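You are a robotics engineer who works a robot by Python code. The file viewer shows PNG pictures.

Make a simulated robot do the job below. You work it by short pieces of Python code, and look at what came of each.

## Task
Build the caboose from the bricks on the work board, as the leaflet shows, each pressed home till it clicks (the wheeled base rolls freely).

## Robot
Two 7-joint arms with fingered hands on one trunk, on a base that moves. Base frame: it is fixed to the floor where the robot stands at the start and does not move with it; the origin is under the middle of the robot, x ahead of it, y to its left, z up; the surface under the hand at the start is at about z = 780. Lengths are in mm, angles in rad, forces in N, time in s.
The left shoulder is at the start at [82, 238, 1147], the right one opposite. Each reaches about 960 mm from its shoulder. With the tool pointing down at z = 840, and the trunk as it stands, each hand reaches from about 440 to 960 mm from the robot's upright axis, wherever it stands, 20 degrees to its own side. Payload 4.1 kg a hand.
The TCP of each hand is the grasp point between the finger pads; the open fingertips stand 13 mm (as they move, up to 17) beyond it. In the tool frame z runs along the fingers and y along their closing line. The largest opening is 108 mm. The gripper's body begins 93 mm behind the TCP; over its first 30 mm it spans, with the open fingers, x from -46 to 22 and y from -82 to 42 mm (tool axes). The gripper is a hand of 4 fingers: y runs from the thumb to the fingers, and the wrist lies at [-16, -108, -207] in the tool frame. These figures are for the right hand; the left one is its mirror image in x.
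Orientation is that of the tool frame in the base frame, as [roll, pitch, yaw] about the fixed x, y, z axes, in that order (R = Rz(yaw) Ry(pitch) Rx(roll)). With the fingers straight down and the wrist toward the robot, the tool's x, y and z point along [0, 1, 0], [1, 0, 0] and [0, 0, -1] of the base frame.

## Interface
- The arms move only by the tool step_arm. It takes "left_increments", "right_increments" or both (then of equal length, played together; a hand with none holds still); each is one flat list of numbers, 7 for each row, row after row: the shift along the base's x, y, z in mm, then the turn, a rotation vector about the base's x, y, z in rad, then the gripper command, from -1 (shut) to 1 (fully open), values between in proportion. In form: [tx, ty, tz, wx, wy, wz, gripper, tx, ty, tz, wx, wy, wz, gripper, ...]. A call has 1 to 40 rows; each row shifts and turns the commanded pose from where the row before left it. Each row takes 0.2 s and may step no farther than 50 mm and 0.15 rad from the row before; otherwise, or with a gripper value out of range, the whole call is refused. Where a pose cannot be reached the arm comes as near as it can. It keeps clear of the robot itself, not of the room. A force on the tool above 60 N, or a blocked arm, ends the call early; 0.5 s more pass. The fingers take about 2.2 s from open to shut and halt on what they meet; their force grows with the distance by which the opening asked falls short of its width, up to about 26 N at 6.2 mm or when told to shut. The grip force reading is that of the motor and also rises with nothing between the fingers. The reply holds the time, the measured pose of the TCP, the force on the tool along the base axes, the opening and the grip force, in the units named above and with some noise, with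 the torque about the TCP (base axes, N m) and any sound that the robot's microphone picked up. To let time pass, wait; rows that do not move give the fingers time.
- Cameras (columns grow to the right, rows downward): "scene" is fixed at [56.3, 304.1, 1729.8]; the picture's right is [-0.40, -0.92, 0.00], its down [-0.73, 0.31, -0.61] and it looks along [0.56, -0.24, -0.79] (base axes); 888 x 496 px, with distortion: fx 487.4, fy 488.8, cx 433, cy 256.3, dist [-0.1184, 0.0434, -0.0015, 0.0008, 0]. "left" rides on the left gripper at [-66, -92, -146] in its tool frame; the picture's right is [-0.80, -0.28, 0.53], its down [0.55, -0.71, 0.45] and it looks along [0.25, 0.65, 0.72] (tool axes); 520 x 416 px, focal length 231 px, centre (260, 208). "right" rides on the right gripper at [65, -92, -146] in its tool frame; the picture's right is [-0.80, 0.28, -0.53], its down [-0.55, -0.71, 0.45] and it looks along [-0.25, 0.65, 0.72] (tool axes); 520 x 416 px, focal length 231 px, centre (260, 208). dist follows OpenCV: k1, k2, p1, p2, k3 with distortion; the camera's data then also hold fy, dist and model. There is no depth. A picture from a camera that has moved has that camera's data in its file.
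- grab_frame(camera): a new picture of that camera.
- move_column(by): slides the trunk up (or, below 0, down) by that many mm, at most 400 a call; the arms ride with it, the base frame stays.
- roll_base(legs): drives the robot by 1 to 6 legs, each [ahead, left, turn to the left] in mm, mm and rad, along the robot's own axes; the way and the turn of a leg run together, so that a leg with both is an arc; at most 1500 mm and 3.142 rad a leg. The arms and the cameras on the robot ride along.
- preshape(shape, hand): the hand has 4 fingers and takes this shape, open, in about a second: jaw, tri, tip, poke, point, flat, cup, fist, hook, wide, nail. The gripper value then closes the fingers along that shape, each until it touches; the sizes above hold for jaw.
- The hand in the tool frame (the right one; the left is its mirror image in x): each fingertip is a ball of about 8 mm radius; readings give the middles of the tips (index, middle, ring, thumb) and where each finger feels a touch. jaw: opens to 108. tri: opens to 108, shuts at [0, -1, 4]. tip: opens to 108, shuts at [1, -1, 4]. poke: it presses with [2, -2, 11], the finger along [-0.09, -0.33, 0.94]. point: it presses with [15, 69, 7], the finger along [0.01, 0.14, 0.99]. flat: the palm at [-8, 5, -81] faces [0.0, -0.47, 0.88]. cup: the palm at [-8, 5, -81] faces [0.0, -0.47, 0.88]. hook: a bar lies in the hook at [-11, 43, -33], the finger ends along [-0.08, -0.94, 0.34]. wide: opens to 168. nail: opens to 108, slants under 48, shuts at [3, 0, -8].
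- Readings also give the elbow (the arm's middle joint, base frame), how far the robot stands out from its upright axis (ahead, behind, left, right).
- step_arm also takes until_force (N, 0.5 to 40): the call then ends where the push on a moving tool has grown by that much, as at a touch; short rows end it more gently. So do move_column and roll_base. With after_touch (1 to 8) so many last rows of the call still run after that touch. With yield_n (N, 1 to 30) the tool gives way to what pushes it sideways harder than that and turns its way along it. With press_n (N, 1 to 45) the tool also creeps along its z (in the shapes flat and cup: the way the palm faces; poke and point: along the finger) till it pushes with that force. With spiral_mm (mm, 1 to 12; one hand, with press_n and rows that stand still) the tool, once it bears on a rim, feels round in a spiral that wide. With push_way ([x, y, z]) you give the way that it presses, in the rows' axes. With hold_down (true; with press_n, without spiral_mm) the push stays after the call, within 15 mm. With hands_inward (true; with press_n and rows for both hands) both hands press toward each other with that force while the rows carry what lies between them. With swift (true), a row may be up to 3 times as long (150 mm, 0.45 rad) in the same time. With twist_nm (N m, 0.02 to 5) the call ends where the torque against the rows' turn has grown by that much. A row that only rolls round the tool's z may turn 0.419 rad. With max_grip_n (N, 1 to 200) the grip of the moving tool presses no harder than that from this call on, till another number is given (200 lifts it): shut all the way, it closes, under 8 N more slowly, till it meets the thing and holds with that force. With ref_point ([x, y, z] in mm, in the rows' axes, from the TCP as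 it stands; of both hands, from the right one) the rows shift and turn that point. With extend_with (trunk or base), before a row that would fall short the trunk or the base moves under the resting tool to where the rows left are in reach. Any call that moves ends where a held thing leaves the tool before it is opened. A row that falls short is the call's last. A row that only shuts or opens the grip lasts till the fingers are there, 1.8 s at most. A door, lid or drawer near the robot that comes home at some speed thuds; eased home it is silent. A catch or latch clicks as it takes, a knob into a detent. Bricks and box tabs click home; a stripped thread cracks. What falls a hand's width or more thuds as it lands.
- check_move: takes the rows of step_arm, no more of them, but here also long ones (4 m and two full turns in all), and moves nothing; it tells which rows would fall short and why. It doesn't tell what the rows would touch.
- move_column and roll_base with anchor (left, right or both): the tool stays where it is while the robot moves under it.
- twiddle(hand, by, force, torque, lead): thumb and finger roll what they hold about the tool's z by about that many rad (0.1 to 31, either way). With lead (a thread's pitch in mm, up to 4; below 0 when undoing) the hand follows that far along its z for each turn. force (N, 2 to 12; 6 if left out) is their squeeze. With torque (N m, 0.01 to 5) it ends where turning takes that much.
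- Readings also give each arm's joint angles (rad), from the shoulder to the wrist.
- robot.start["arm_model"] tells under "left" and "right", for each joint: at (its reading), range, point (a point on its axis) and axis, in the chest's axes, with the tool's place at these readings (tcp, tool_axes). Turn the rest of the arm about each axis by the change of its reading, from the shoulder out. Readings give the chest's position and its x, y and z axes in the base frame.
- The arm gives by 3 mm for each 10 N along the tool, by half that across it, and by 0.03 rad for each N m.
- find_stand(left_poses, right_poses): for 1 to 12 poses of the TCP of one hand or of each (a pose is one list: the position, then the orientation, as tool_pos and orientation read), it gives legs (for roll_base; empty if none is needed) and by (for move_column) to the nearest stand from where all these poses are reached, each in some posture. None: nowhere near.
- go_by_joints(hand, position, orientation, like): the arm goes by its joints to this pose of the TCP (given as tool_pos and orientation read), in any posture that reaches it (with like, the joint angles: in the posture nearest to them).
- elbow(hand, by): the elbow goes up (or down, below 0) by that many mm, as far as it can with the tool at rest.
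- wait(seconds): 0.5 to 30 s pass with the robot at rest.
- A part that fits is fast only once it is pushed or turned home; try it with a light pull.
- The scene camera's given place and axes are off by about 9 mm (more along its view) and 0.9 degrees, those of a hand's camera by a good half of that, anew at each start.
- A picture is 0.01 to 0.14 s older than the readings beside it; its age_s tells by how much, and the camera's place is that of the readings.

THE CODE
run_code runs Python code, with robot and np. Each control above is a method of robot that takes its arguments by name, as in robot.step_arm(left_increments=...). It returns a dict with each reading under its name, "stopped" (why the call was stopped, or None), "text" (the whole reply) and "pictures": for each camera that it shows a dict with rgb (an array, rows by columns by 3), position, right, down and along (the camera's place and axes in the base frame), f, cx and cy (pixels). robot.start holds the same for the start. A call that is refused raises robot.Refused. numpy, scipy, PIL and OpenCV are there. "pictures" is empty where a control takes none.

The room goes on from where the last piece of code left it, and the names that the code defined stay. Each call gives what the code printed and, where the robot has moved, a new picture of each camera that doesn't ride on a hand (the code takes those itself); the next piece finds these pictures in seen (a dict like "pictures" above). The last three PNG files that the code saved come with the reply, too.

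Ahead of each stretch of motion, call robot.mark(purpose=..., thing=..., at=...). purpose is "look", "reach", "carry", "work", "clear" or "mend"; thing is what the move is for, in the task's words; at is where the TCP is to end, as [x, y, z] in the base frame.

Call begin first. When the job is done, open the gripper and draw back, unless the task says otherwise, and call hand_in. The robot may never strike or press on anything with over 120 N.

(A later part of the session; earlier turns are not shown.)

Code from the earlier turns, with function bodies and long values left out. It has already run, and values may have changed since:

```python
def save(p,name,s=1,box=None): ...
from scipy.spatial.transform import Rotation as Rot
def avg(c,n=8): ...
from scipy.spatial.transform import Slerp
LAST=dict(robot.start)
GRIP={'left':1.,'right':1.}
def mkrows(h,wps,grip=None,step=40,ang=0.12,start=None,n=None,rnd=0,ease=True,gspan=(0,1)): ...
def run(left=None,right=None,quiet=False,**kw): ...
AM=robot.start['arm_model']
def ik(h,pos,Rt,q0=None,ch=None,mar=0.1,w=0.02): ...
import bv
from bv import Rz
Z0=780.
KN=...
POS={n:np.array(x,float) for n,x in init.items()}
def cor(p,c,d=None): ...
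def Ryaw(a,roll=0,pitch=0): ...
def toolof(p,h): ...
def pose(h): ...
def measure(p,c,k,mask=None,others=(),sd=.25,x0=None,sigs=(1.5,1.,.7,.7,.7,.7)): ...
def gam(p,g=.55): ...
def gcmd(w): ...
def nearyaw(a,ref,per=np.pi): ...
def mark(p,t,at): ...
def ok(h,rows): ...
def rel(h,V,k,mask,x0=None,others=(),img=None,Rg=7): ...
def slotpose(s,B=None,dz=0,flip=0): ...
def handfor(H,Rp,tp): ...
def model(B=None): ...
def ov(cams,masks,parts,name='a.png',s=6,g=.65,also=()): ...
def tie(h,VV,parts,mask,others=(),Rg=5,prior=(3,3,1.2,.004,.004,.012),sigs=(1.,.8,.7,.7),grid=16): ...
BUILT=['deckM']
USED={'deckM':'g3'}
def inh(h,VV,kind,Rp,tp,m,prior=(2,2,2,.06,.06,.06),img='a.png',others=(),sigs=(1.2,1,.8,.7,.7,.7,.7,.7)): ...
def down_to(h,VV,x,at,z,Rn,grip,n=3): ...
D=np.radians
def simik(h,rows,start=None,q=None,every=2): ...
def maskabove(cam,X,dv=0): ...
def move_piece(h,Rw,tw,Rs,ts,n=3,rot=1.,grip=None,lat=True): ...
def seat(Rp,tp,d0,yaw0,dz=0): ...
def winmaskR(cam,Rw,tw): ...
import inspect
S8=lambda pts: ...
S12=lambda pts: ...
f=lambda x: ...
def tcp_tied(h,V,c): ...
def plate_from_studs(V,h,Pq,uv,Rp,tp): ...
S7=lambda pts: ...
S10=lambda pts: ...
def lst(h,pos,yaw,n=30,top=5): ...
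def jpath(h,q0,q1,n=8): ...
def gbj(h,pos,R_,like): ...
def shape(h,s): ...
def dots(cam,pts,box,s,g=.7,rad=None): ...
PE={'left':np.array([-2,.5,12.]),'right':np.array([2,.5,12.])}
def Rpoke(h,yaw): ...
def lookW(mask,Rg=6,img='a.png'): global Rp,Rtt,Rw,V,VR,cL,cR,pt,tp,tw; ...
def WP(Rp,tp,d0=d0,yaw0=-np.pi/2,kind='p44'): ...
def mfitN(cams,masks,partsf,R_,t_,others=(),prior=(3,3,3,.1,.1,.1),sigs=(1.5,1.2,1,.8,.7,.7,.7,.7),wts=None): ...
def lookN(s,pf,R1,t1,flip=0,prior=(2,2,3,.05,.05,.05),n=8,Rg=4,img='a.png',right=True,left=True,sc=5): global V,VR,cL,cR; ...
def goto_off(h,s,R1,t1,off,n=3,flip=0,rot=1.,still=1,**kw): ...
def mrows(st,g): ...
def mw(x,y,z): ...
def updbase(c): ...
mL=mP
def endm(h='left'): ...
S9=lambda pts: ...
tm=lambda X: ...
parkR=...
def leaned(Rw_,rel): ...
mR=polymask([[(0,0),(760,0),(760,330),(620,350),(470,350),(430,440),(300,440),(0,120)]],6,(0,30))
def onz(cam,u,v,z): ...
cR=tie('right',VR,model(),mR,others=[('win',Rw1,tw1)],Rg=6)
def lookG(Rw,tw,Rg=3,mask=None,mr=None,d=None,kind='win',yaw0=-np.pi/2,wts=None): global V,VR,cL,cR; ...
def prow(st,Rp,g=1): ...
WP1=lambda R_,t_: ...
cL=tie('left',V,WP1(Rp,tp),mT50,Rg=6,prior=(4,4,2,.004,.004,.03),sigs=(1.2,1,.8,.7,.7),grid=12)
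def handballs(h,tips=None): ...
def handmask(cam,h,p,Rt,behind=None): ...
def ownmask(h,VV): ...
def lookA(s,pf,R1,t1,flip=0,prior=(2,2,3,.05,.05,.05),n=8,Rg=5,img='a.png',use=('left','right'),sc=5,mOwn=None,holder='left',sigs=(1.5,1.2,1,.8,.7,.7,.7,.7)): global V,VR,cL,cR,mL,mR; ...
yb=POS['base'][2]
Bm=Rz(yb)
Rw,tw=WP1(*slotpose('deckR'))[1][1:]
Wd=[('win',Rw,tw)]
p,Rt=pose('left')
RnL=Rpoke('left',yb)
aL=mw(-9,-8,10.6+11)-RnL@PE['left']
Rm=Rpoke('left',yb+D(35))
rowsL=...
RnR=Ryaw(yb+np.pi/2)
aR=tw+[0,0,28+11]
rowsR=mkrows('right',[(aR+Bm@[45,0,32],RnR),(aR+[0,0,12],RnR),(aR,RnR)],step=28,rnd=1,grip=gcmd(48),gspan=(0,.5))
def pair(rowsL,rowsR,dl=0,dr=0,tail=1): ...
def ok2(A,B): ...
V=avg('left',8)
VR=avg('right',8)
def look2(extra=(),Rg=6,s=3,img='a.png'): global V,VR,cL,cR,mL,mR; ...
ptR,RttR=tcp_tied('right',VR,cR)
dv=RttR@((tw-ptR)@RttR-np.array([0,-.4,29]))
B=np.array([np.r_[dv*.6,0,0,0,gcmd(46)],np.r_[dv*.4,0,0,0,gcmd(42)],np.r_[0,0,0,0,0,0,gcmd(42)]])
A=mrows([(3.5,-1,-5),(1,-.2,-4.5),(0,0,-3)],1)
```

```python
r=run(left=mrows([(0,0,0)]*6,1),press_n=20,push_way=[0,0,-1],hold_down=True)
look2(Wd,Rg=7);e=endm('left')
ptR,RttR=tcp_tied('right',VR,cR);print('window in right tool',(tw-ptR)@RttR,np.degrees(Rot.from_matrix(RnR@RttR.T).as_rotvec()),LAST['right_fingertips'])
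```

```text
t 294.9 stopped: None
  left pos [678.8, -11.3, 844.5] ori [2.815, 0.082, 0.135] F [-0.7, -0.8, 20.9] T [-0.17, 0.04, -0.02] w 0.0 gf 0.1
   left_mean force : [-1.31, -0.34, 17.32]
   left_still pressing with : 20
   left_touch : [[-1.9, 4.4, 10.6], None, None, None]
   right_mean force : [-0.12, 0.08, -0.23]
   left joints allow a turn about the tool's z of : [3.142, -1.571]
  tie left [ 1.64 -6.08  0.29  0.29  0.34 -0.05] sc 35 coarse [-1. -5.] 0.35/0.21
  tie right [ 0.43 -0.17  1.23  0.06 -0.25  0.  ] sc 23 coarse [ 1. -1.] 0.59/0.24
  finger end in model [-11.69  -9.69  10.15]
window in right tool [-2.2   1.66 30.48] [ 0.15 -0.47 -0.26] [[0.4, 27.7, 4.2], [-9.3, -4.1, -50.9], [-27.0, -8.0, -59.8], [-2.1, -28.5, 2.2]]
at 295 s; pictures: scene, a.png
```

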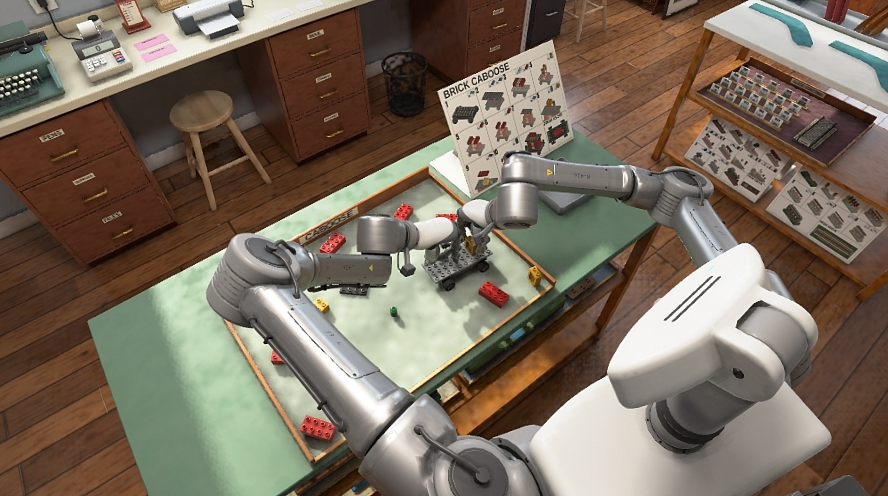

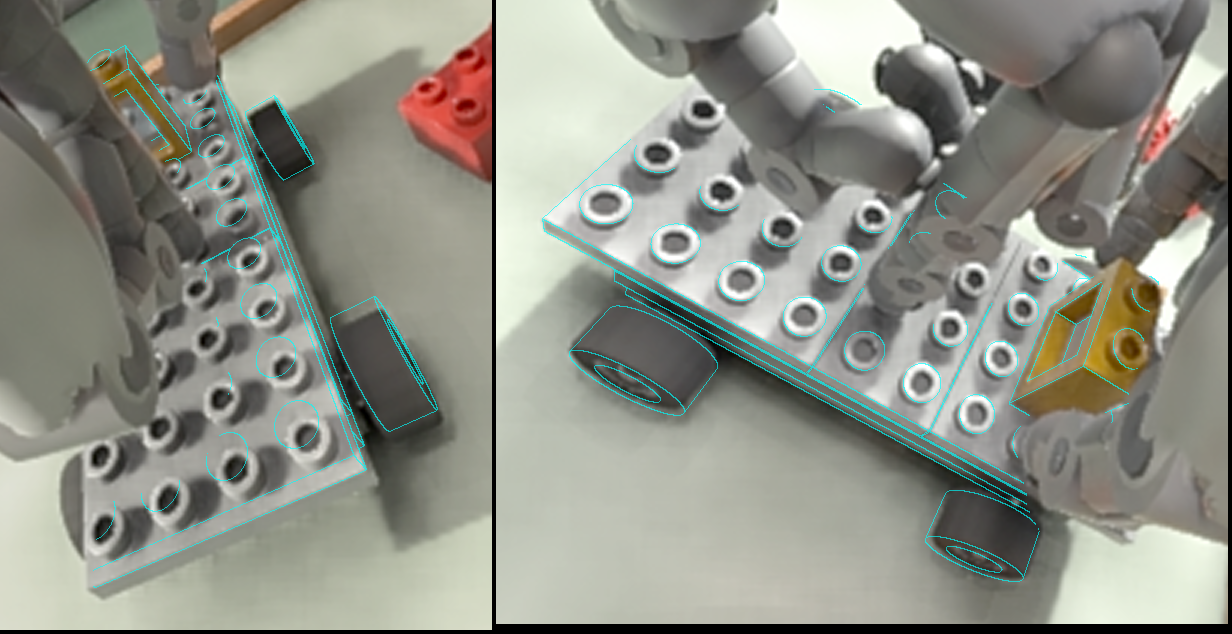

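```python
dv=RttR@((tw-ptR)@RttR-np.array([-.4,-.4,29]))
mark('work','window, pulled off the deck',ptR+[0,0,25])
r=run(right=[np.r_[dv,0,0,0,gcmd(40)],[0,0,0,0,0,0,-1],[0,0,0,0,0,0,-1]],max_grip_n=7)
look2(Wd,Rg=3,img=None)
ptR,RttR=tcp_tied('right',VR,cR);print('window in right tool',(tw-ptR)@RttR,LAST['right_fingertips'])
save(bv.tile([dots(VR,[],(185,205,295,315),6)]),'a.png')
```

```text
t 296.6 stopped: None
  right pos [691.6, -60.8, 858.1] ori [-3.139, 0.0, 1.729] F [0.6, 0.2, -0.9] T [-0.01, 0.04, -0.03] w 29.5 gf 7.2
   left_mean force : [-0.81, 0.25, 20.62]
   left_still pressing with : 20
   left_touch : [[-2.3, 3.8, 11.6], None, None, None]
   right_mean force : [1.13, -0.05, -0.1]
   right_touch : [[1.3, 14.6, 3.7], None, None, [-0.3, -17.4, 3.4]]
   right joints allow a turn about the tool's z of : [5.411, -0.698]
  tie left [ 0.46 -3.67 -0.71 -0.1  -0.23 -0.01] sc 23 coarse [-1. -3.] 0.25/0.13
  tie right [-0.71 -0.45  1.55  0.02  0.07 -0.13] sc 24 coarse [0. 0.] 0.52/0.23
window in right tool [-0.19 -1.17 28.47] [[0.7, 20.3, 3.9], [-9.5, -3.9, -56.5], [-27.0, -8.4, -63.2], [-0.5, -24.2, 3.0]]
at 297 s; pictures: scene, a.png
```

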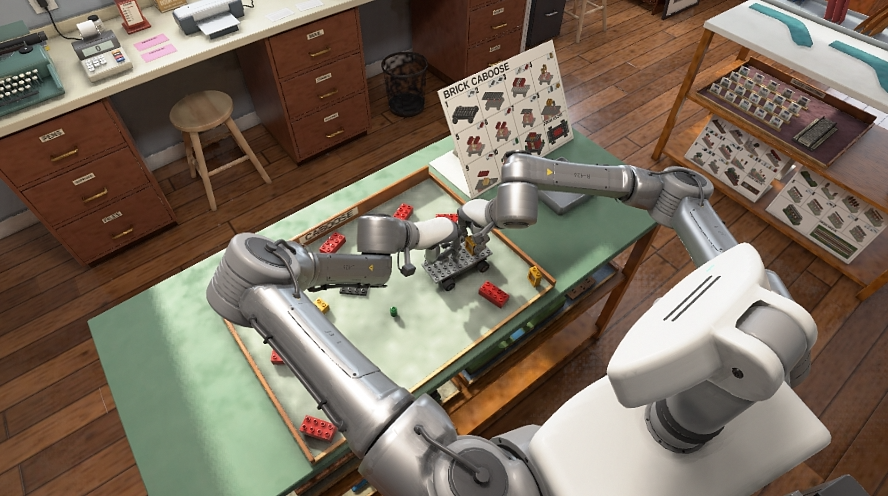

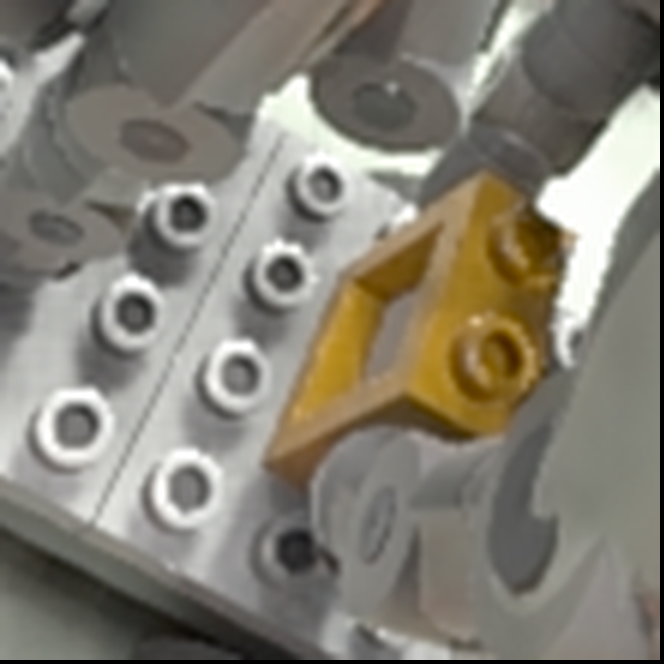

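```python
def peel_rows(h,piv,axis,angs,ups):
    p,Rt=pose(h);rows=[];c=np.array(piv,float)
    for a_,u in zip(angs,ups):
        Q=Rot.from_rotvec(np.array(axis)*a_).as_matrix();pn=c+Q@(p-c)+[0,0,u];c=c+[0,0,u];rows.append(np.r_[pn-p,np.array(axis)*a_,GRIP[h]]);p=pn
    return np.array(rows)
err=toolof(VR,'right')[0]-ptR
rows=peel_rows('right',mw(40,-15.8,6.4)+err,Bm[:,0],[.04,.045,.045,.04],[1.2,1.2,1.2,1.2]);print(rows.round(2))
r=run(right=rows,until_force=9);print(LAST['right_fingertips'])
V=avg('left',4);VR=avg('right',4)
save(bv.tile([dots(VR,[],(185,205,295,315),6),dots(V,[],(215,170,325,280),6)]),'a.png')
```

```text
[[-1.14 -0.18  1.86  0.01 -0.04 -0.   -1.  ]
 [-1.31 -0.2   1.89  0.01 -0.04 -0.   -1.  ]
 [-1.34 -0.21  1.83  0.01 -0.04 -0.   -1.  ]
 [-1.21 -0.19  1.71  0.01 -0.04 -0.   -1.  ]]
t 298.6 stopped: None
  right pos [686.1, -62.4, 865.8] ori [2.976, -0.003, 1.729] F [-0.1, 0.5, 0.1] T [-0.01, 0.01, -0.01] w 26.0 gf 7.2
   left_still pressing with : 20
   left_touch : [[-1.7, 4.7, 11.7], None, None, None]
   right_touch : [[0.2, 13.9, 4.0], None, None, [-2.0, -17.4, 2.6]]
   right joints allow a turn about the tool's z of : [5.411, -0.698]
   heard : pop
[[0.4, 18.8, 4.7], [-9.1, -3.2, -63.0], [-27.5, -4.3, -71.2], [-0.5, -24.2, 3.0]]
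at 299 s; pictures: scene, a.png
```

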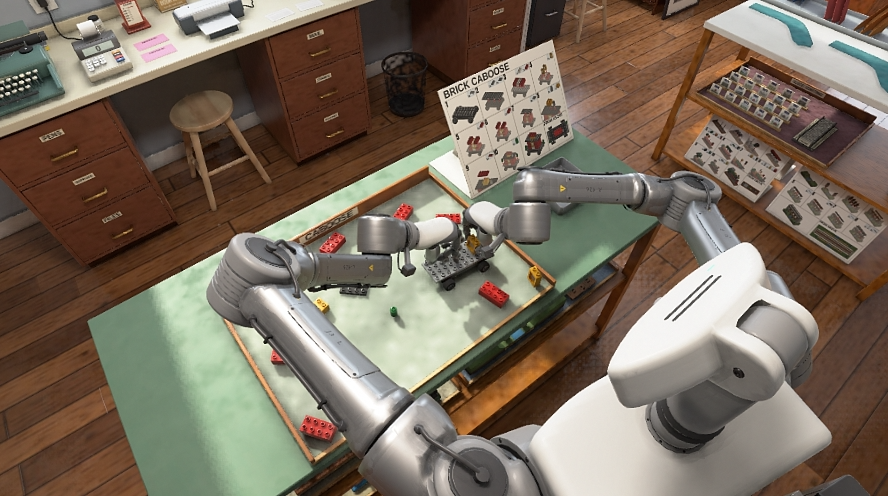

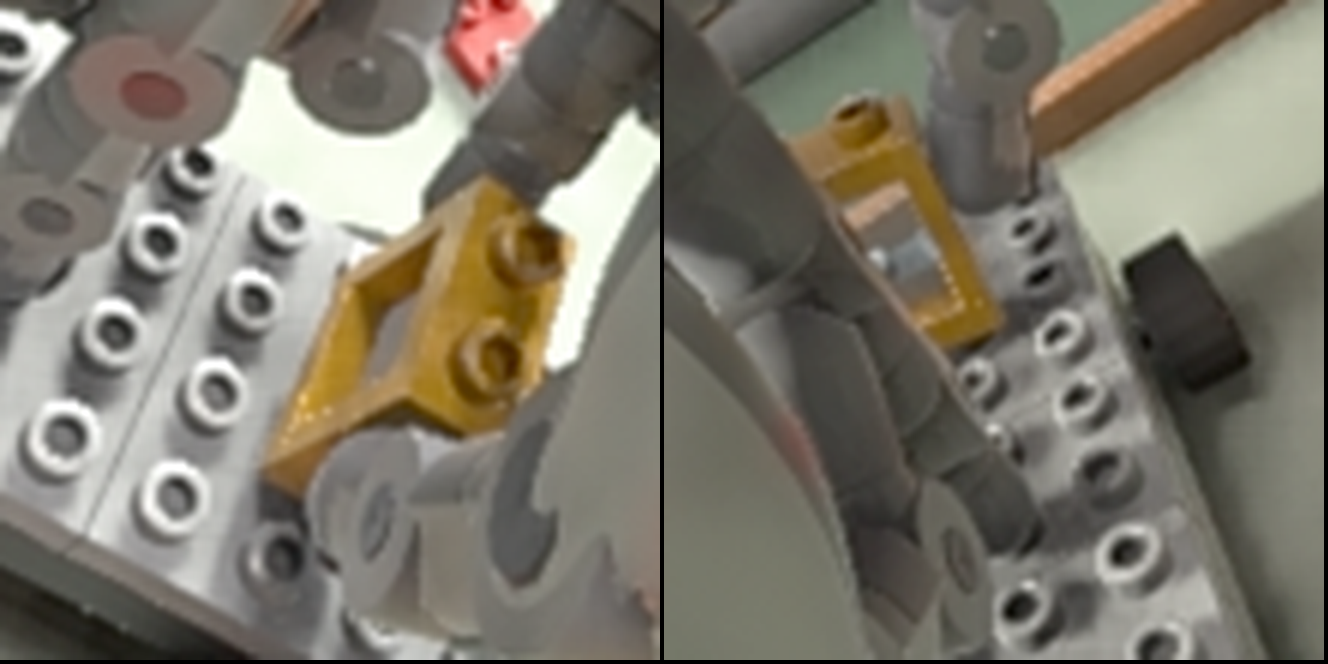

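```python
def nat(h,pos,yaw,q0=None,R_=None):
    R_=Ryaw(D(yaw)) if R_ is None else R_;best=None
    for qq in ([q0] if q0 is not None else [[1.1,.7,-1.1,1.6,.8,-1.2,1.],[1.1,.7,-1,1.4,1.6,-1.2,-.4],[1.2,.6,-1.1,1.2,2.1,-1.2,-1.2],[1.,.9,-.8,2,2,-1.2,-1.2]]):
        q,e1,e2=ik(h,np.array(pos,float),R_,np.array(qq,float));rg=np.array(AM[h]['range']);m=np.minimum(q-rg[:,0],rg[:,1]-q).min()
        if e1<1.5 and e2<.01 and (best is None or m>best[0]): best=(m,q)
    print(h,np.round(pos),yaw,None if best is None else ('%.2f'%best[0],best[1].round(2)));return None if best is None else best[1]
for k,yw in (('w',-74),('r1',-55),('r2',-50),('r3',26),('r4',-130),('r4',50),('r5',-63),('r6',-111),('r6',69),('y',-62),('y',28),('ch',0),('k1',-30),('k2',0),('rp',-21),('rp',-111),('gr1',9),('gr2',9)):
    print(k,end=' ');nat('left',np.r_[POS[k][:2],806],yw)
nat('left',mw(0,0,25),-81);nat('left',mw(32,0,90),9);nat('left',mw(0,0,110),9);nat('left',mw(0,0,110),-81)
nat('right',mw(0,-24,55),99,[1.77,.57,-2.29,1.18,-2.62,-1.02,-1.99]);nat('right',mw(0,-24,55),99,[1.15,.74,-1.4,1.19,-.51,1.02,1.57]);nat('right',mw(0,-24,55),99)
nat('right',(574,-171,815),2,LAST['right_joint angles']);nat('right',(574,-171,815),2);nat('right',(575,-64,806),26,LAST['right_joint angles'])
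```

```text
w left [837. 326. 806.] -74 ('0.76', array([ 1.19,  0.8 , -1.09,  0.8 ,  2.03, -1.2 , -1.22]))
r1 left [866. 233. 806.] -55 ('1.04', array([ 1.11,  0.74, -0.99,  1.09,  1.63, -0.96, -0.56]))
r2 left [888.  39. 806.] -50 ('0.86', array([ 1.31,  0.46, -1.29,  0.98,  1.54, -0.77, -0.15]))
r3 left [575. -64. 806.] 26 ('0.10', array([ 1.32,  0.32, -1.57,  2.03,  0.8 , -1.91,  2.43]))
r4 left [434. 391. 806.] -130 ('0.36', array([ 0.19,  1.36, -0.3 ,  2.15,  1.98, -1.59, -1.57]))
r4 left [434. 391. 806.] 50 None
r5 left [786. 431. 806.] -63 ('0.84', array([ 0.95,  1.03, -0.85,  1.09,  1.89, -1.17, -1.04]))
r6 left [613. 408. 806.] -111 ('0.65', array([ 0.94,  1.31, -1.08,  1.57,  2.18, -1.36, -1.62]))
r6 left [613. 408. 806.] 69 ('0.21', array([ 0.77,  1.24, -1.13,  2.18,  0.73, -1.8 ,  2.31]))
y left [699. 312. 806.] -62 ('0.74', array([ 0.67,  1.1 , -0.68,  1.77,  1.55, -1.04, -0.49]))
y left [699. 312. 806.] 28 ('0.48', array([ 0.72,  1.03, -0.98,  2.03,  0.51, -1.52,  1.59]))
ch left [538. 371. 806.] 0 ('0.10', array([ 0.43,  1.6 , -1.08,  2.41,  0.33, -0.89,  1.48]))
k1 left [738. 215. 806.] -30 ('0.65', array([ 0.65,  0.81, -0.67,  1.87,  0.82, -1.18,  0.38]))
k2 left [527. 294. 806.] 0 ('0.10', array([ 0.24, -0.3 ,  0.3 ,  2.41, -0.19, -1.91, -0.4 ]))
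rp left [832. -68. 806.] -21 ('0.72', array([ 1.2 ,  0.31, -1.22,  1.25,  0.73, -1.05,  0.93]))
rp left [832. -68. 806.] -111 None
gr1 left [624. 162. 806.] 9 ('0.26', array([ 0.66,  0.78, -1.  ,  2.25,  0.34, -1.71,  1.44]))
gr2 left [470. 236. 806.] 9 None
left [684. -22. 846.] -81 ('0.75', array([ 1.05,  0.59, -0.97,  1.77,  1.33, -1.13, -0.18]))
left [689. -53. 911.] 9 ('0.19', array([ 1.24,  0.39, -1.17,  1.87,  0.66, -1.82,  1.68]))
left [684. -22. 931.] 9 ('0.13', array([ 1.21,  0.45, -1.1 ,  1.96,  0.67, -1.87,  1.64]))
left [684. -22. 931.] -81 ('0.70', array([ 1.16,  0.63, -0.9 ,  1.81,  1.44, -1.22, -0.12]))
right [660. -25. 876.] 99 ('0.10', array([ 2.1 ,  0.44, -2.47,  1.47, -2.66, -0.69, -1.87]))
right [660. -25. 876.] 99 ('0.95', array([ 1.45,  0.8 , -1.62,  1.43, -0.84,  0.86,  1.97]))
right [660. -25. 876.] 99 ('0.72', array([ 1.27,  0.79, -1.19,  1.79,  1.8 , -1.02, -0.6 ]))
right [ 574 -171  815] 2 ('0.29', array([ 0.89,  1.04, -0.99,  2.23, -2.45,  1.43, -1.86]))
right [ 574 -171  815] 2 ('0.15', array([ 0.29,  0.41, -0.55,  2.36,  0.12, -1.85,  0.74]))
right [575 -64 806] 26 ('0.40', array([ 0.99,  0.85, -1.08,  2.11, -2.4 ,  1.26, -2.15]))
at 299 s; pictures: none, as the robot has not moved
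```

```python
pR,RtR=pose('right');p,Rt=pose('left')
rowsR=mkrows('right',[(pR+[0,-4,28],RtR),(parkR[0],parkR[1])],step=40,rnd=1)
rowsL=np.array([[0,0,12,0,0,0,1],[0,2,16,0,0,0,1],[0,16,18,0,0,0,1],[0,18,10,0,0,0,1]],float)
A,B=pair(rowsL,rowsR,dl=1,tail=0);print(len(A),ok2(A,B))
mark('clear','window, taken aside for step 4',parkR[0])
r=run(left=A,right=B)
shape('left','tri')
q0=np.array(LAST['left_joint angles']);hv=np.r_[POS['w'][:2],862];q1=nat('left',hv,-74);jpath('left',q0,q1,6)
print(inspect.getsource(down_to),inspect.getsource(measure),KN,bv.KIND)
VS=avg('scene',8);xs=rel('scene',VS,'w',None,img='a.png')
```

```text
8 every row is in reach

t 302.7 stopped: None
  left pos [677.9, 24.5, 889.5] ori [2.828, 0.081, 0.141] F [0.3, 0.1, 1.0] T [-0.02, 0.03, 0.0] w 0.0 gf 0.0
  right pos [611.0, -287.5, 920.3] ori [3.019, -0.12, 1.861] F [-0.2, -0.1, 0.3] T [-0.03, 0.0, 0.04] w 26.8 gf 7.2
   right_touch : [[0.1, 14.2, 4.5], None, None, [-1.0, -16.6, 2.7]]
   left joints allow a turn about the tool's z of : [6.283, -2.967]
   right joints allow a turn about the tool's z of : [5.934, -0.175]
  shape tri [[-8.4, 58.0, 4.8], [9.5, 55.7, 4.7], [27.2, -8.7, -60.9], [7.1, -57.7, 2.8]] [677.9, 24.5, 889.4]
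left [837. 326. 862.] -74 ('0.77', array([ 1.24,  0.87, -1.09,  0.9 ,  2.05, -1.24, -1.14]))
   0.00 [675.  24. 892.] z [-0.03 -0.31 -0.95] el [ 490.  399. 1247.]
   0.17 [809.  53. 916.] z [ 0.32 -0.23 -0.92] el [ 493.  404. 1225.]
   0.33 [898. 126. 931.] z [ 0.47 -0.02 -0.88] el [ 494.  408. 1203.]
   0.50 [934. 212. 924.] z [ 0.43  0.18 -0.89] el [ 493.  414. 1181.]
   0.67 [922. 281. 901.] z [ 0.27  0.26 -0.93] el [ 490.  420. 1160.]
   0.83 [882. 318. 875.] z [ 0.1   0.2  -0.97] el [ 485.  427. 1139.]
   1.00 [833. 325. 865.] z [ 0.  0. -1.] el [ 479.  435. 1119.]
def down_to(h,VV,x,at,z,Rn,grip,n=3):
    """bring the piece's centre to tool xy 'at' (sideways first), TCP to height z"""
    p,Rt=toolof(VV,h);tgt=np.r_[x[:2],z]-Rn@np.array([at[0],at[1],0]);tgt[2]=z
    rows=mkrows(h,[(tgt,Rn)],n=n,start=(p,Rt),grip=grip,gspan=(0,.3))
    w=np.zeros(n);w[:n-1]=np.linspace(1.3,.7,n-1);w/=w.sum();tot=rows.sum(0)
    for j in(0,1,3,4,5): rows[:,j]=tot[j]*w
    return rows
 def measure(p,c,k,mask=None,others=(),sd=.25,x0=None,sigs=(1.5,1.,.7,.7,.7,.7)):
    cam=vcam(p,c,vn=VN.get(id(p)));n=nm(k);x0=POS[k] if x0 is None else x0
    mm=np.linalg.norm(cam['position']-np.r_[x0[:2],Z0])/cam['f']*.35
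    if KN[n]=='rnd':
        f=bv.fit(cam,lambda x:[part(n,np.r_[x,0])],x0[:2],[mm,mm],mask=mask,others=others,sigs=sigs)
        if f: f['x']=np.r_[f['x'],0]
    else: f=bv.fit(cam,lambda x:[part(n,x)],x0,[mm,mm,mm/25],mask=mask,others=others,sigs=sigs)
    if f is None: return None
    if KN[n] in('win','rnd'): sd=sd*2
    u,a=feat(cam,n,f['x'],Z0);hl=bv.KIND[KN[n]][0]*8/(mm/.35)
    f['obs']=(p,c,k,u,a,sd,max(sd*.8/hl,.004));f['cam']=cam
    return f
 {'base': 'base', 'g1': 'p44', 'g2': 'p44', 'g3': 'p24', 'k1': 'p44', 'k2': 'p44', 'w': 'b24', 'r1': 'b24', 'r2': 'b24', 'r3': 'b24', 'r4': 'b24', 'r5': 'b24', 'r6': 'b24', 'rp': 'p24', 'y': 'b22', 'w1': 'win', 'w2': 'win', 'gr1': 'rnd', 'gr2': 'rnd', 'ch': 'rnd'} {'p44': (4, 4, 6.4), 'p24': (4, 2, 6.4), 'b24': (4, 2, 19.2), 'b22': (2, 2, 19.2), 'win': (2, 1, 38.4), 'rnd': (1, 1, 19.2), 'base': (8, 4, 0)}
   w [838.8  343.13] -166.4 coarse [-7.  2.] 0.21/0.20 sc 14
at 304 s; pictures: scene, a.png
```

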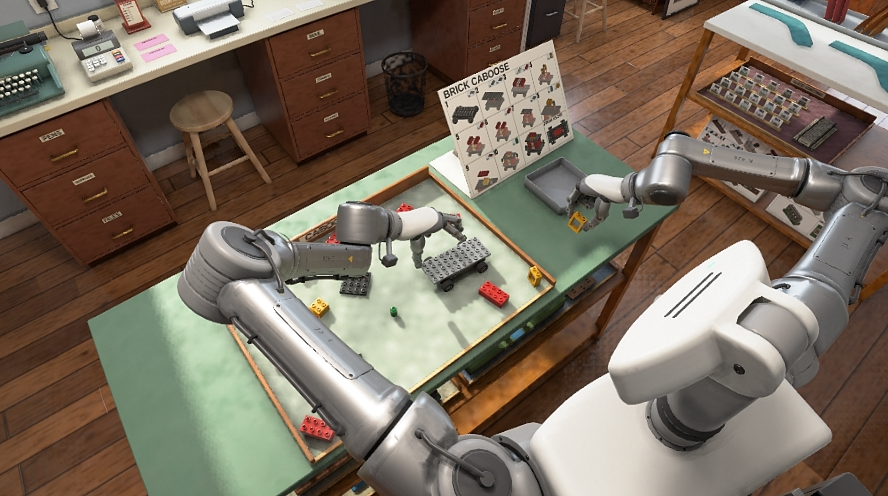

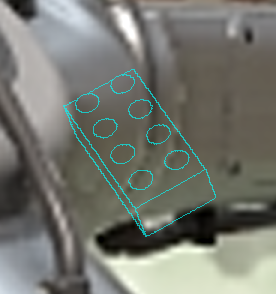

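```python
mark('reach','white 2x4 brick',np.r_[POS['w'][:2],807])
r=gbj('left',hv,Ryaw(D(-74)),q1)
def lookP(h,k,Rg=7,img='a.png',others=()):
    global V,VR
    VV=avg(h,8)
    if h=='left': V=VV
    else: VR=VV
    x=rel(h,VV,k,ownmask(h,VV),others=others,img=img,Rg=Rg);POS[k]=x;return x,VV
x,VV=lookP('left','w');save(gam(V,.7),'b.png',1.5)
```

```text
t 307.0 stopped: None
  left pos [838.3, 326.4, 862.4] ori [-3.137, -0.002, 0.278] F [0.6, -0.3, 0.1] T [0.02, -0.02, 0.04] w 105.4 gf 0.1
   right_touch : [[-0.6, 13.6, 3.5], None, None, [-1.0, -16.9, 3.0]]
  q [1.234, 0.869, -1.068, 0.913, 2.016, -1.237, -1.129]
   w [838.04 325.15] -163.0 coarse [-1. -1.] 0.58/0.21 sc 19 in tool [-0.3   0.89 71.2 ]
at 307 s; pictures: scene, a.png, b.png
```

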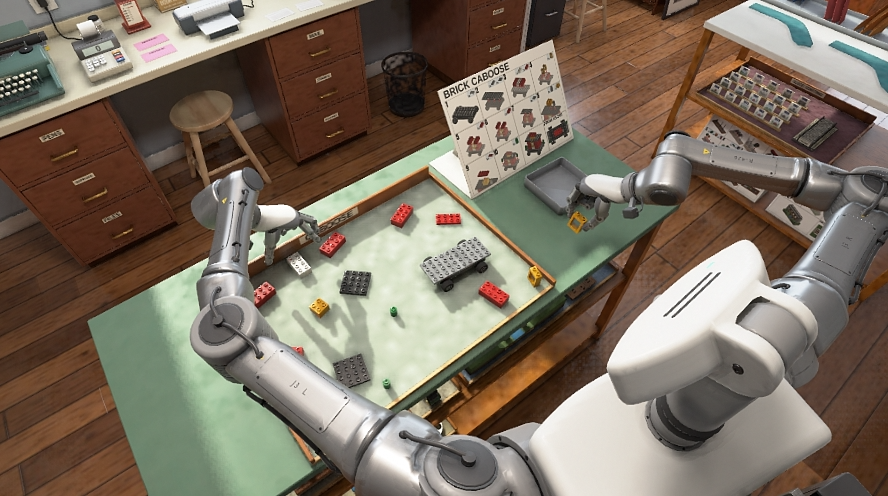

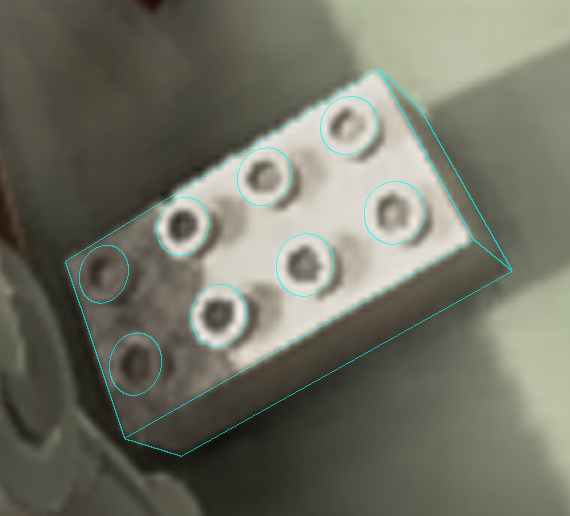

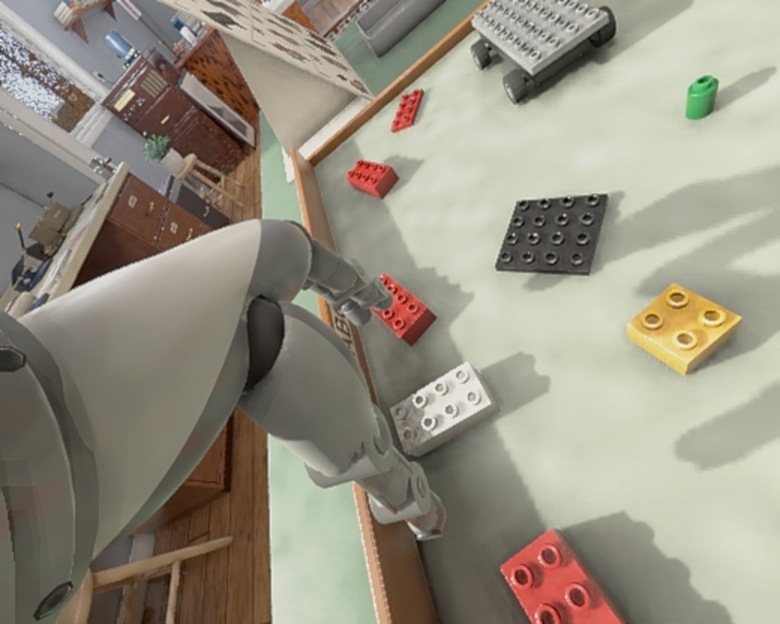

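```python
def descend(h,VV,x,yaw,zt,w,at=(0.3,-.5),prof=(.04,.09,.15,.22,.24,.18,.08)):
    p,Rt=toolof(VV,h);Rn=Ryaw(yaw);s=1 if h=='left' else -1
    tgt=np.r_[x[:2],Z0]-Rn@[s*at[0],at[1],zt];n=len(prof)
    rows=mkrows(h,[(tgt,Rn)],n=n,start=(p,Rt));tot=rows.sum(0);wl=np.r_[np.linspace(1.3,.7,n-2),0,0];wl/=wl.sum()
    for j in(0,1,3,4,5): rows[:,j]=tot[j]*wl
    rows[:,2]=tot[2]*np.array(prof)/sum(prof);rows[:,6]=gcmd(w);return rows
yw=nearyaw(x[2]+np.pi/2,D(-74),np.pi);print(np.degrees(yw))
r=run(left=descend('left',VV,x,yw,20,46),max_grip_n=12);print(LAST['left_fingertips'])
x,VV=lookP('left','w',img=None)
H,R1,t1=inh('left',VV,'b24',Rz(x[2]),np.r_[x[:2],Z0],ownmask('left',VV),prior=(2,2,2,.005,.005,.03))
```

```text
-73.04900746873219
t 308.9 stopped: None
  left pos [837.0, 325.8, 809.8] ori [3.14, 0.004, 0.294] F [-0.7, -0.5, 0.0] T [0.0, 0.03, -0.02] w 45.7 gf 0.0
   right_touch : [[0.0, 13.9, 4.4], None, None, [-0.9, -17.0, 2.8]]
   left joints allow a turn about the tool's z of : [0.175, -0.698]
[[-8.6, 29.5, 4.2], [10.1, 29.5, 4.4], [27.2, -8.7, -60.9], [3.7, -30.2, 4.1]]
   w [837.46 325.2 ] -163.0 coarse [1. 0.] 0.61/0.22 sc 22 in tool [ 0.76  1.24 21.27]
  mfit d [-0.13  0.15  0.44 -0.09 -0.18  0.08] sd [0.11 0.11 0.14 0.19 0.18 0.13] sc [22] last 0.01
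  world [837.33 325.35 789.42] [   0.14    0.15 -162.94] in tool [ 0.68  1.05 20.83] tilt about tool x,y [-0.17  0.33]
at 309 s; pictures: scene, a.png
```

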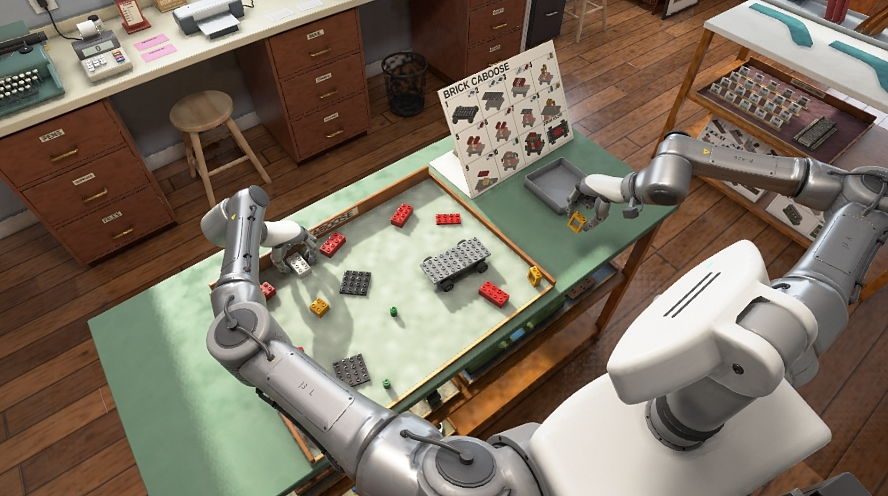

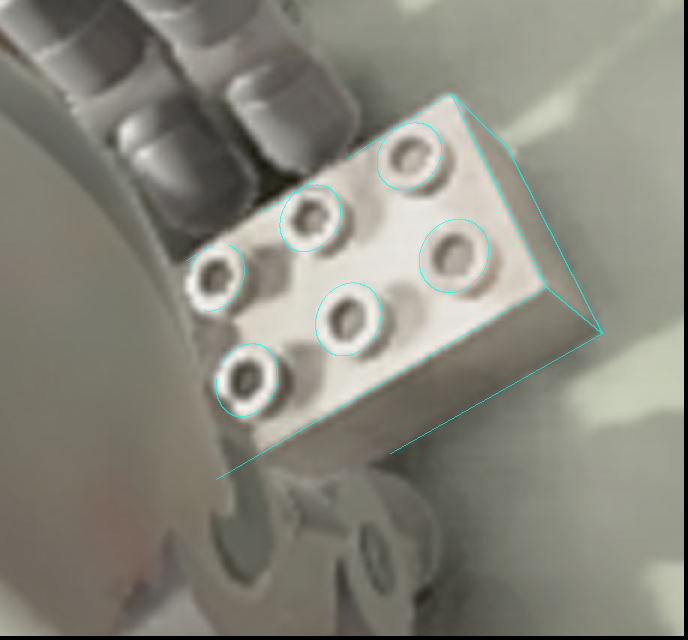

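```python
def grip(h,H,zt,w,at=(0.3,-.5),n=7):
    p,Rt=pose(h);s=1 if h=='left' else -1;dv=Rt@(H[1]-np.array([s*at[0],at[1],zt]))
    r=run(**{h:[np.r_[dv,0,0,0,gcmd(w)],[0,0,0,0,0,0,-1],[0,0,0,0,0,0,-1]]},max_grip_n=n);print(LAST[h+'_fingertips']);return r
r=grip('left',H,18,41)
V=avg('left',8);H,R1,t1=inh('left',V,'b24',R1,t1,ownmask('left',V),prior=(2,2,2,.05,.05,.05))
```

```text
t 310.6 stopped: None
  left pos [839.1, 324.2, 808.2] ori [-3.141, 0.004, 0.294] F [0.0, 1.1, 0.0] T [0.01, 0.03, -0.03] w 28.5 gf 7.0
   left_mean force : [0.22, -0.05, 0.13]
   left_touch : [[-9.8, 14.0, 3.7], [9.1, 13.7, 3.9], None, [0.7, -17.1, 2.8]]
   right_mean force : [-0.02, -0.26, -0.03]
   right_touch : [[-0.2, 14.2, 4.2], None, None, [-1.1, -17.1, 3.0]]
   left joints allow a turn about the tool's z of : [0.0, -0.698]
[[-9.9, 20.1, 3.9], [9.5, 20.5, 4.9], [26.3, -7.8, -64.3], [1.2, -24.0, 2.3]]
  mfit d [ 0.51 -1.34 -0.23  0.22 -0.02 -0.28] sd [0.15 0.15 0.17 0.28 0.29 0.2 ] sc [21] last 0.07
  world [837.84 324.01 789.18] [  -0.06    0.23 -163.22] in tool [ 0.3  -1.35 17.26] tilt about tool x,y [-0.04  0.31]
at 311 s; pictures: scene, a.png
```

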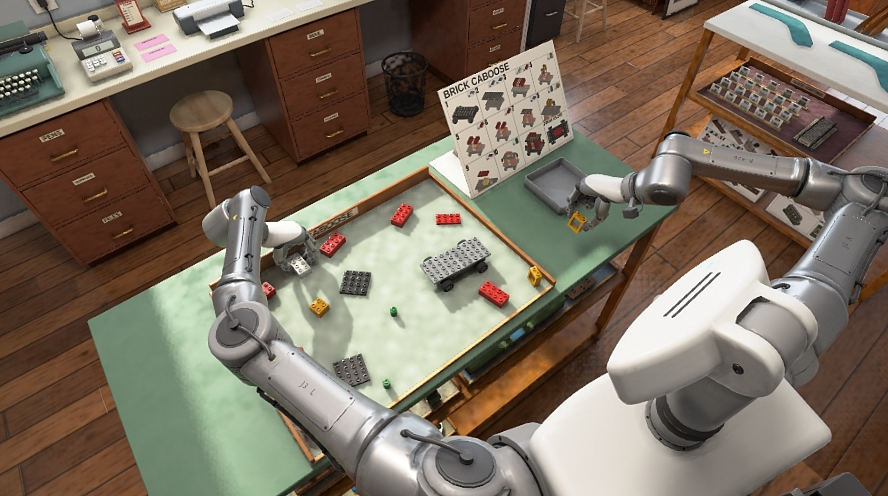

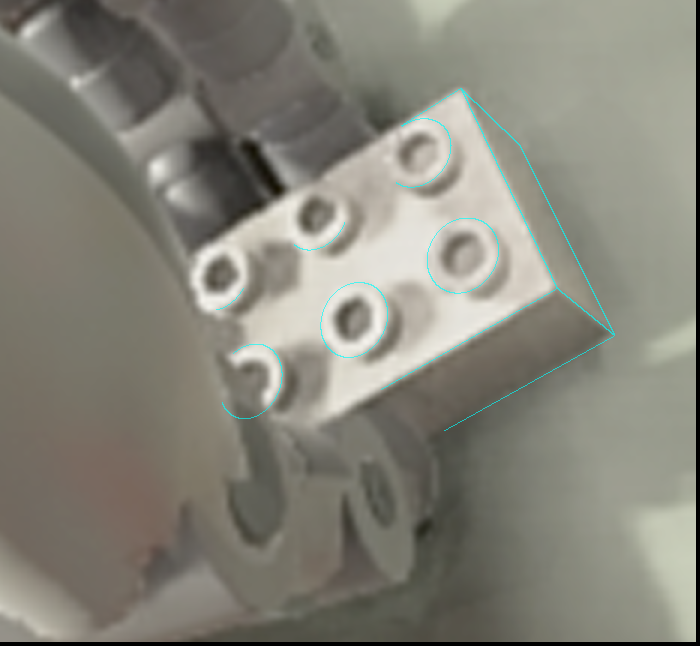

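```python
def carry(h,s,H,flip,dz=12,off=(0,0),lift=55,via=None,step=42,go=True,name=None):
    Rs,ts=slotpose(s,dz=dz,flip=flip);ts=ts+Rz(POS['base'][2])@[off[0],off[1],0];a,Ra=handfor(H,Rs,ts);p,Rt=pose(h)
    zt=max(a[2]+18,p[2]+lift);dirn=(a-p)*[1,1,0];L=np.linalg.norm(dirn);dirn/=L
    sl=Slerp([0,1],Rot.from_matrix([Rt,Ra]))
    wps=[(p+[0,0,lift*.75]+dirn*4,Rt)]+([(np.array(via,float),sl(.5).as_matrix())] if via is not None else [(np.r_[(p+dirn*L*.45)[:2],zt+6],sl(.5).as_matrix())])+[(np.r_[(a-dirn*10)[:2],a[2]+18],Ra),(a,Ra)]
    rows=mkrows(h,wps,step=step,ang=.13,rnd=1);rows=np.vstack([rows,np.r_[np.zeros(6),GRIP[h]]])
    print('yaw',np.degrees(np.arctan2(Rt[1,1],Rt[0,1])).round(),'->',np.degrees(np.arctan2(Ra[1,1],Ra[0,1])).round(),'rows',len(rows),'ok',ok(h,rows));simik(h,rows,every=0)
    if go:
        mark('carry',name or s,a);r=run(**{h:rows});print('  q',LAST[h+'_joint angles'])
    return rows
def held(h,H):
    p,Rt=pose(h);return Rt@H[0],p+Rt@H[1]
B24=lambda R_,t_:[('b24',R_,t_)]
carry('left','white',H,-180,name='white 2x4 brick to the middle of the deck')
R1,t1=lookA('white',B24,*held('left',H),flip=-180)
```

```text
yaw -73.0 -> -81.0 rows 13 ok True
  end q [ 1.29  0.71 -1.29  1.79  1.5  -0.85 -0.12] margin 0.72 max step 0.15
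t 314.4 stopped: None
  left pos [685.7, -21.0, 856.2] ori [3.135, 0.005, 0.16] F [-0.3, 0.9, -0.2] T [0.01, -0.01, 0.03] w 27.6 gf 6.6
   left_touch : [[-9.9, 14.4, 4.6], [8.7, 13.9, 3.8], None, [1.2, -16.6, 2.9]]
   right_touch : [[0.3, 13.6, 4.0], None, None, [-0.7, -16.9, 2.9]]
   left joints allow a turn about the tool's z of : [2.793, -2.967]
  q [1.318, 0.728, -1.326, 1.787, 1.527, -0.812, -0.127]
  tie left [-0.64  1.84  0.85  0.03  0.22 -0.06] sc 26 coarse [1. 3.] 0.53/0.22
  tie right [-0.26  4.9   0.05  0.27  0.16  0.15] sc 24 coarse [-3. -2.] 0.42/0.25
  mfit d [ 0.81 -0.51 -4.61  2.79 -1.78 -0.52] sd [0.1  0.15 0.09 0.31 0.24 0.17] sc [29, 33] last 0.45
  off white model xyz [0.32 0.88 7.61] rot deg [ 2.26  2.1  -0.4 ]
at 314 s; pictures: scene, a.png
```

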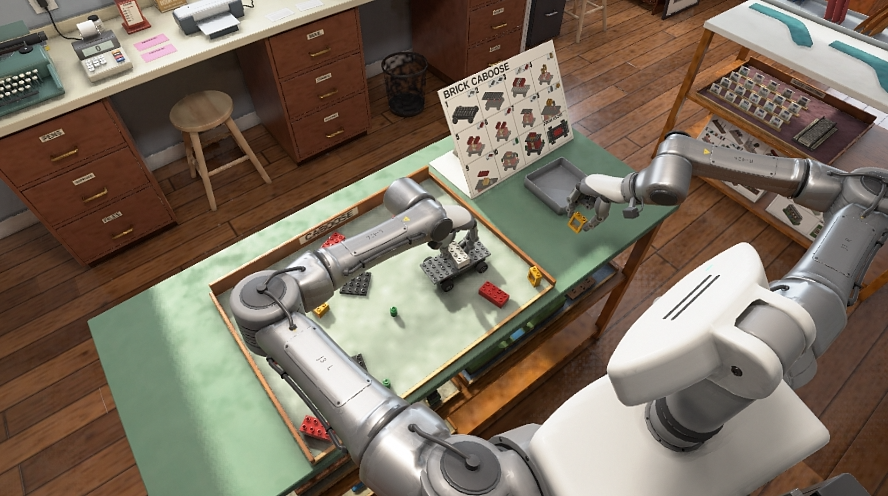

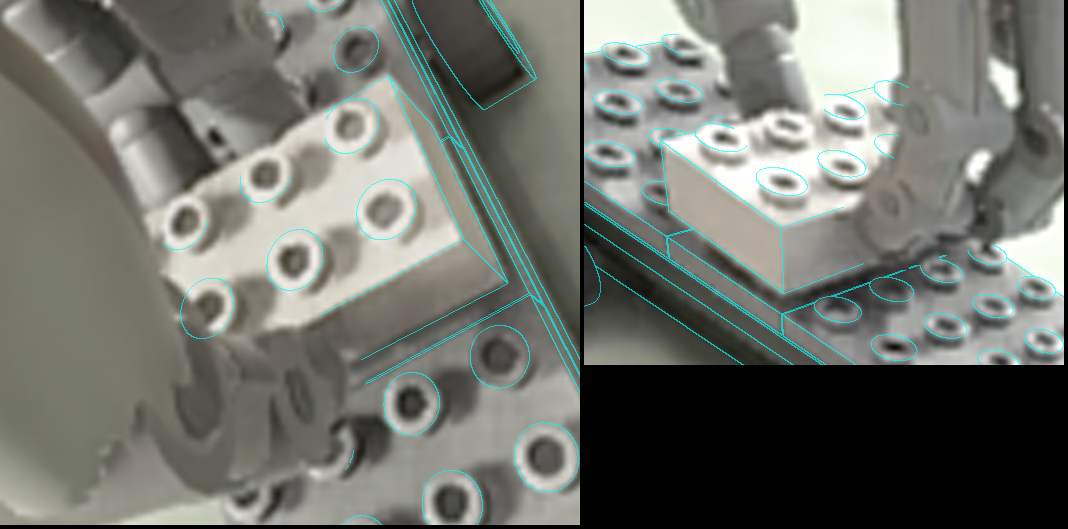

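```python
R1,t1=lookA('white',B24,R1,t1,flip=-180,sc=7)
pt,Rtt=tcp_tied('left',V,cL);print('in tool',(t1-pt)@Rtt,H[1])
```

```text
tie left [-0.64  1.84  0.85  0.04  0.23 -0.06] sc 27 coarse [1. 3.] 0.53/0.22
  tie right [-0.21  4.97 -0.02  0.29  0.17  0.17] sc 23 coarse [-3. -2.] 0.45/0.24
  mfit d [-0.24 -1.   -1.09 -1.15  1.52 -0.87] sd [0.07 0.1  0.06 0.21 0.15 0.12] sc [26, 25] last 0.02
  off white model xyz [1.27 0.49 6.52] rot deg [ 0.6   1.18 -1.28]
in tool [ 0.34 -1.71 22.11] [ 0.3  -1.35 17.26]
at 314 s; pictures: a.png
```

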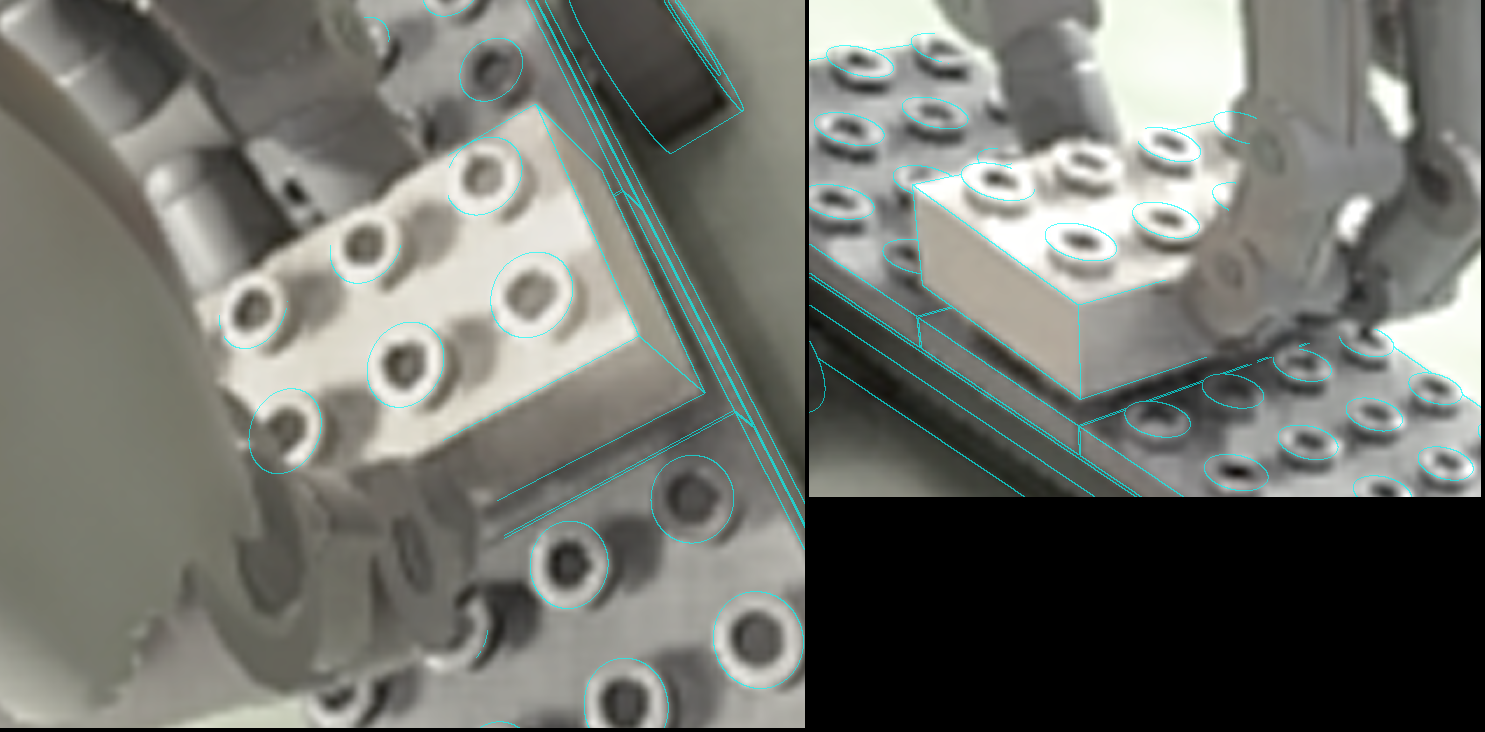

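```python
def insert(h,s,R1,t1,flip,off=(0,0,4.6),down=(-1.2,-1.2),n=1,uf=3):
    Rs,ts=slotpose(s,flip=flip);ts=ts+Rz(POS['base'][2])@np.array(off,float)
    rows=np.vstack([move_piece(h,R1,t1,Rs,ts,n=n)]+[[0,0,d,0,0,0,GRIP[h]] for d in down])
    return run(**{h:rows},until_force=uf)
r=insert('left','white',R1,t1,-180,off=(0,0,5.2))
Rs,ts=slotpose('white',dz=3.3,flip=-180)
R1,t1=lookA('white',B24,Rs,ts,flip=-180,sc=6)
pt,Rtt=tcp_tied('left',V,cL);print('in tool',(t1-pt)@Rtt,LAST['left_fingertips'])
```

```text
t 315.5 stopped: None
  left pos [683.1, -20.2, 854.6] ori [3.123, 0.015, 0.176] F [0.2, 0.0, -0.6] T [0.02, 0.01, 0.01] w 27.6 gf 7.8
   left_touch : [[-9.9, 13.9, 3.4], [8.7, 13.9, 4.1], None, [1.0, -16.8, 2.7]]
   right_touch : [[0.2, 13.4, 4.3], None, None, [-2.0, -16.9, 3.0]]
   left joints allow a turn about the tool's z of : [2.793, -2.967]
  tie left [1.18 2.93 0.08 0.02 0.07 0.03] sc 28 coarse [-1.  5.] 0.54/0.17
  tie right [-0.13  5.07 -0.11  0.31  0.17  0.2 ] sc 24 coarse [-3. -2.] 0.43/0.23
  mfit d [-0.8  -0.22  1.29  0.63  0.02 -0.21] sd [0.06 0.1  0.05 0.21 0.14 0.12] sc [25, 23] last 0.11
  off white model xyz [ 0.09 -0.82  4.59] rot deg [ 0.08  0.62 -0.21]
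in tool [ 0.42 -1.75 22.09] [[-10.2, 18.9, 4.4], [9.5, 20.5, 4.9], [26.7, -4.7, -70.7], [1.2, -24.0, 2.3]]
at 316 s; pictures: scene, a.png
```

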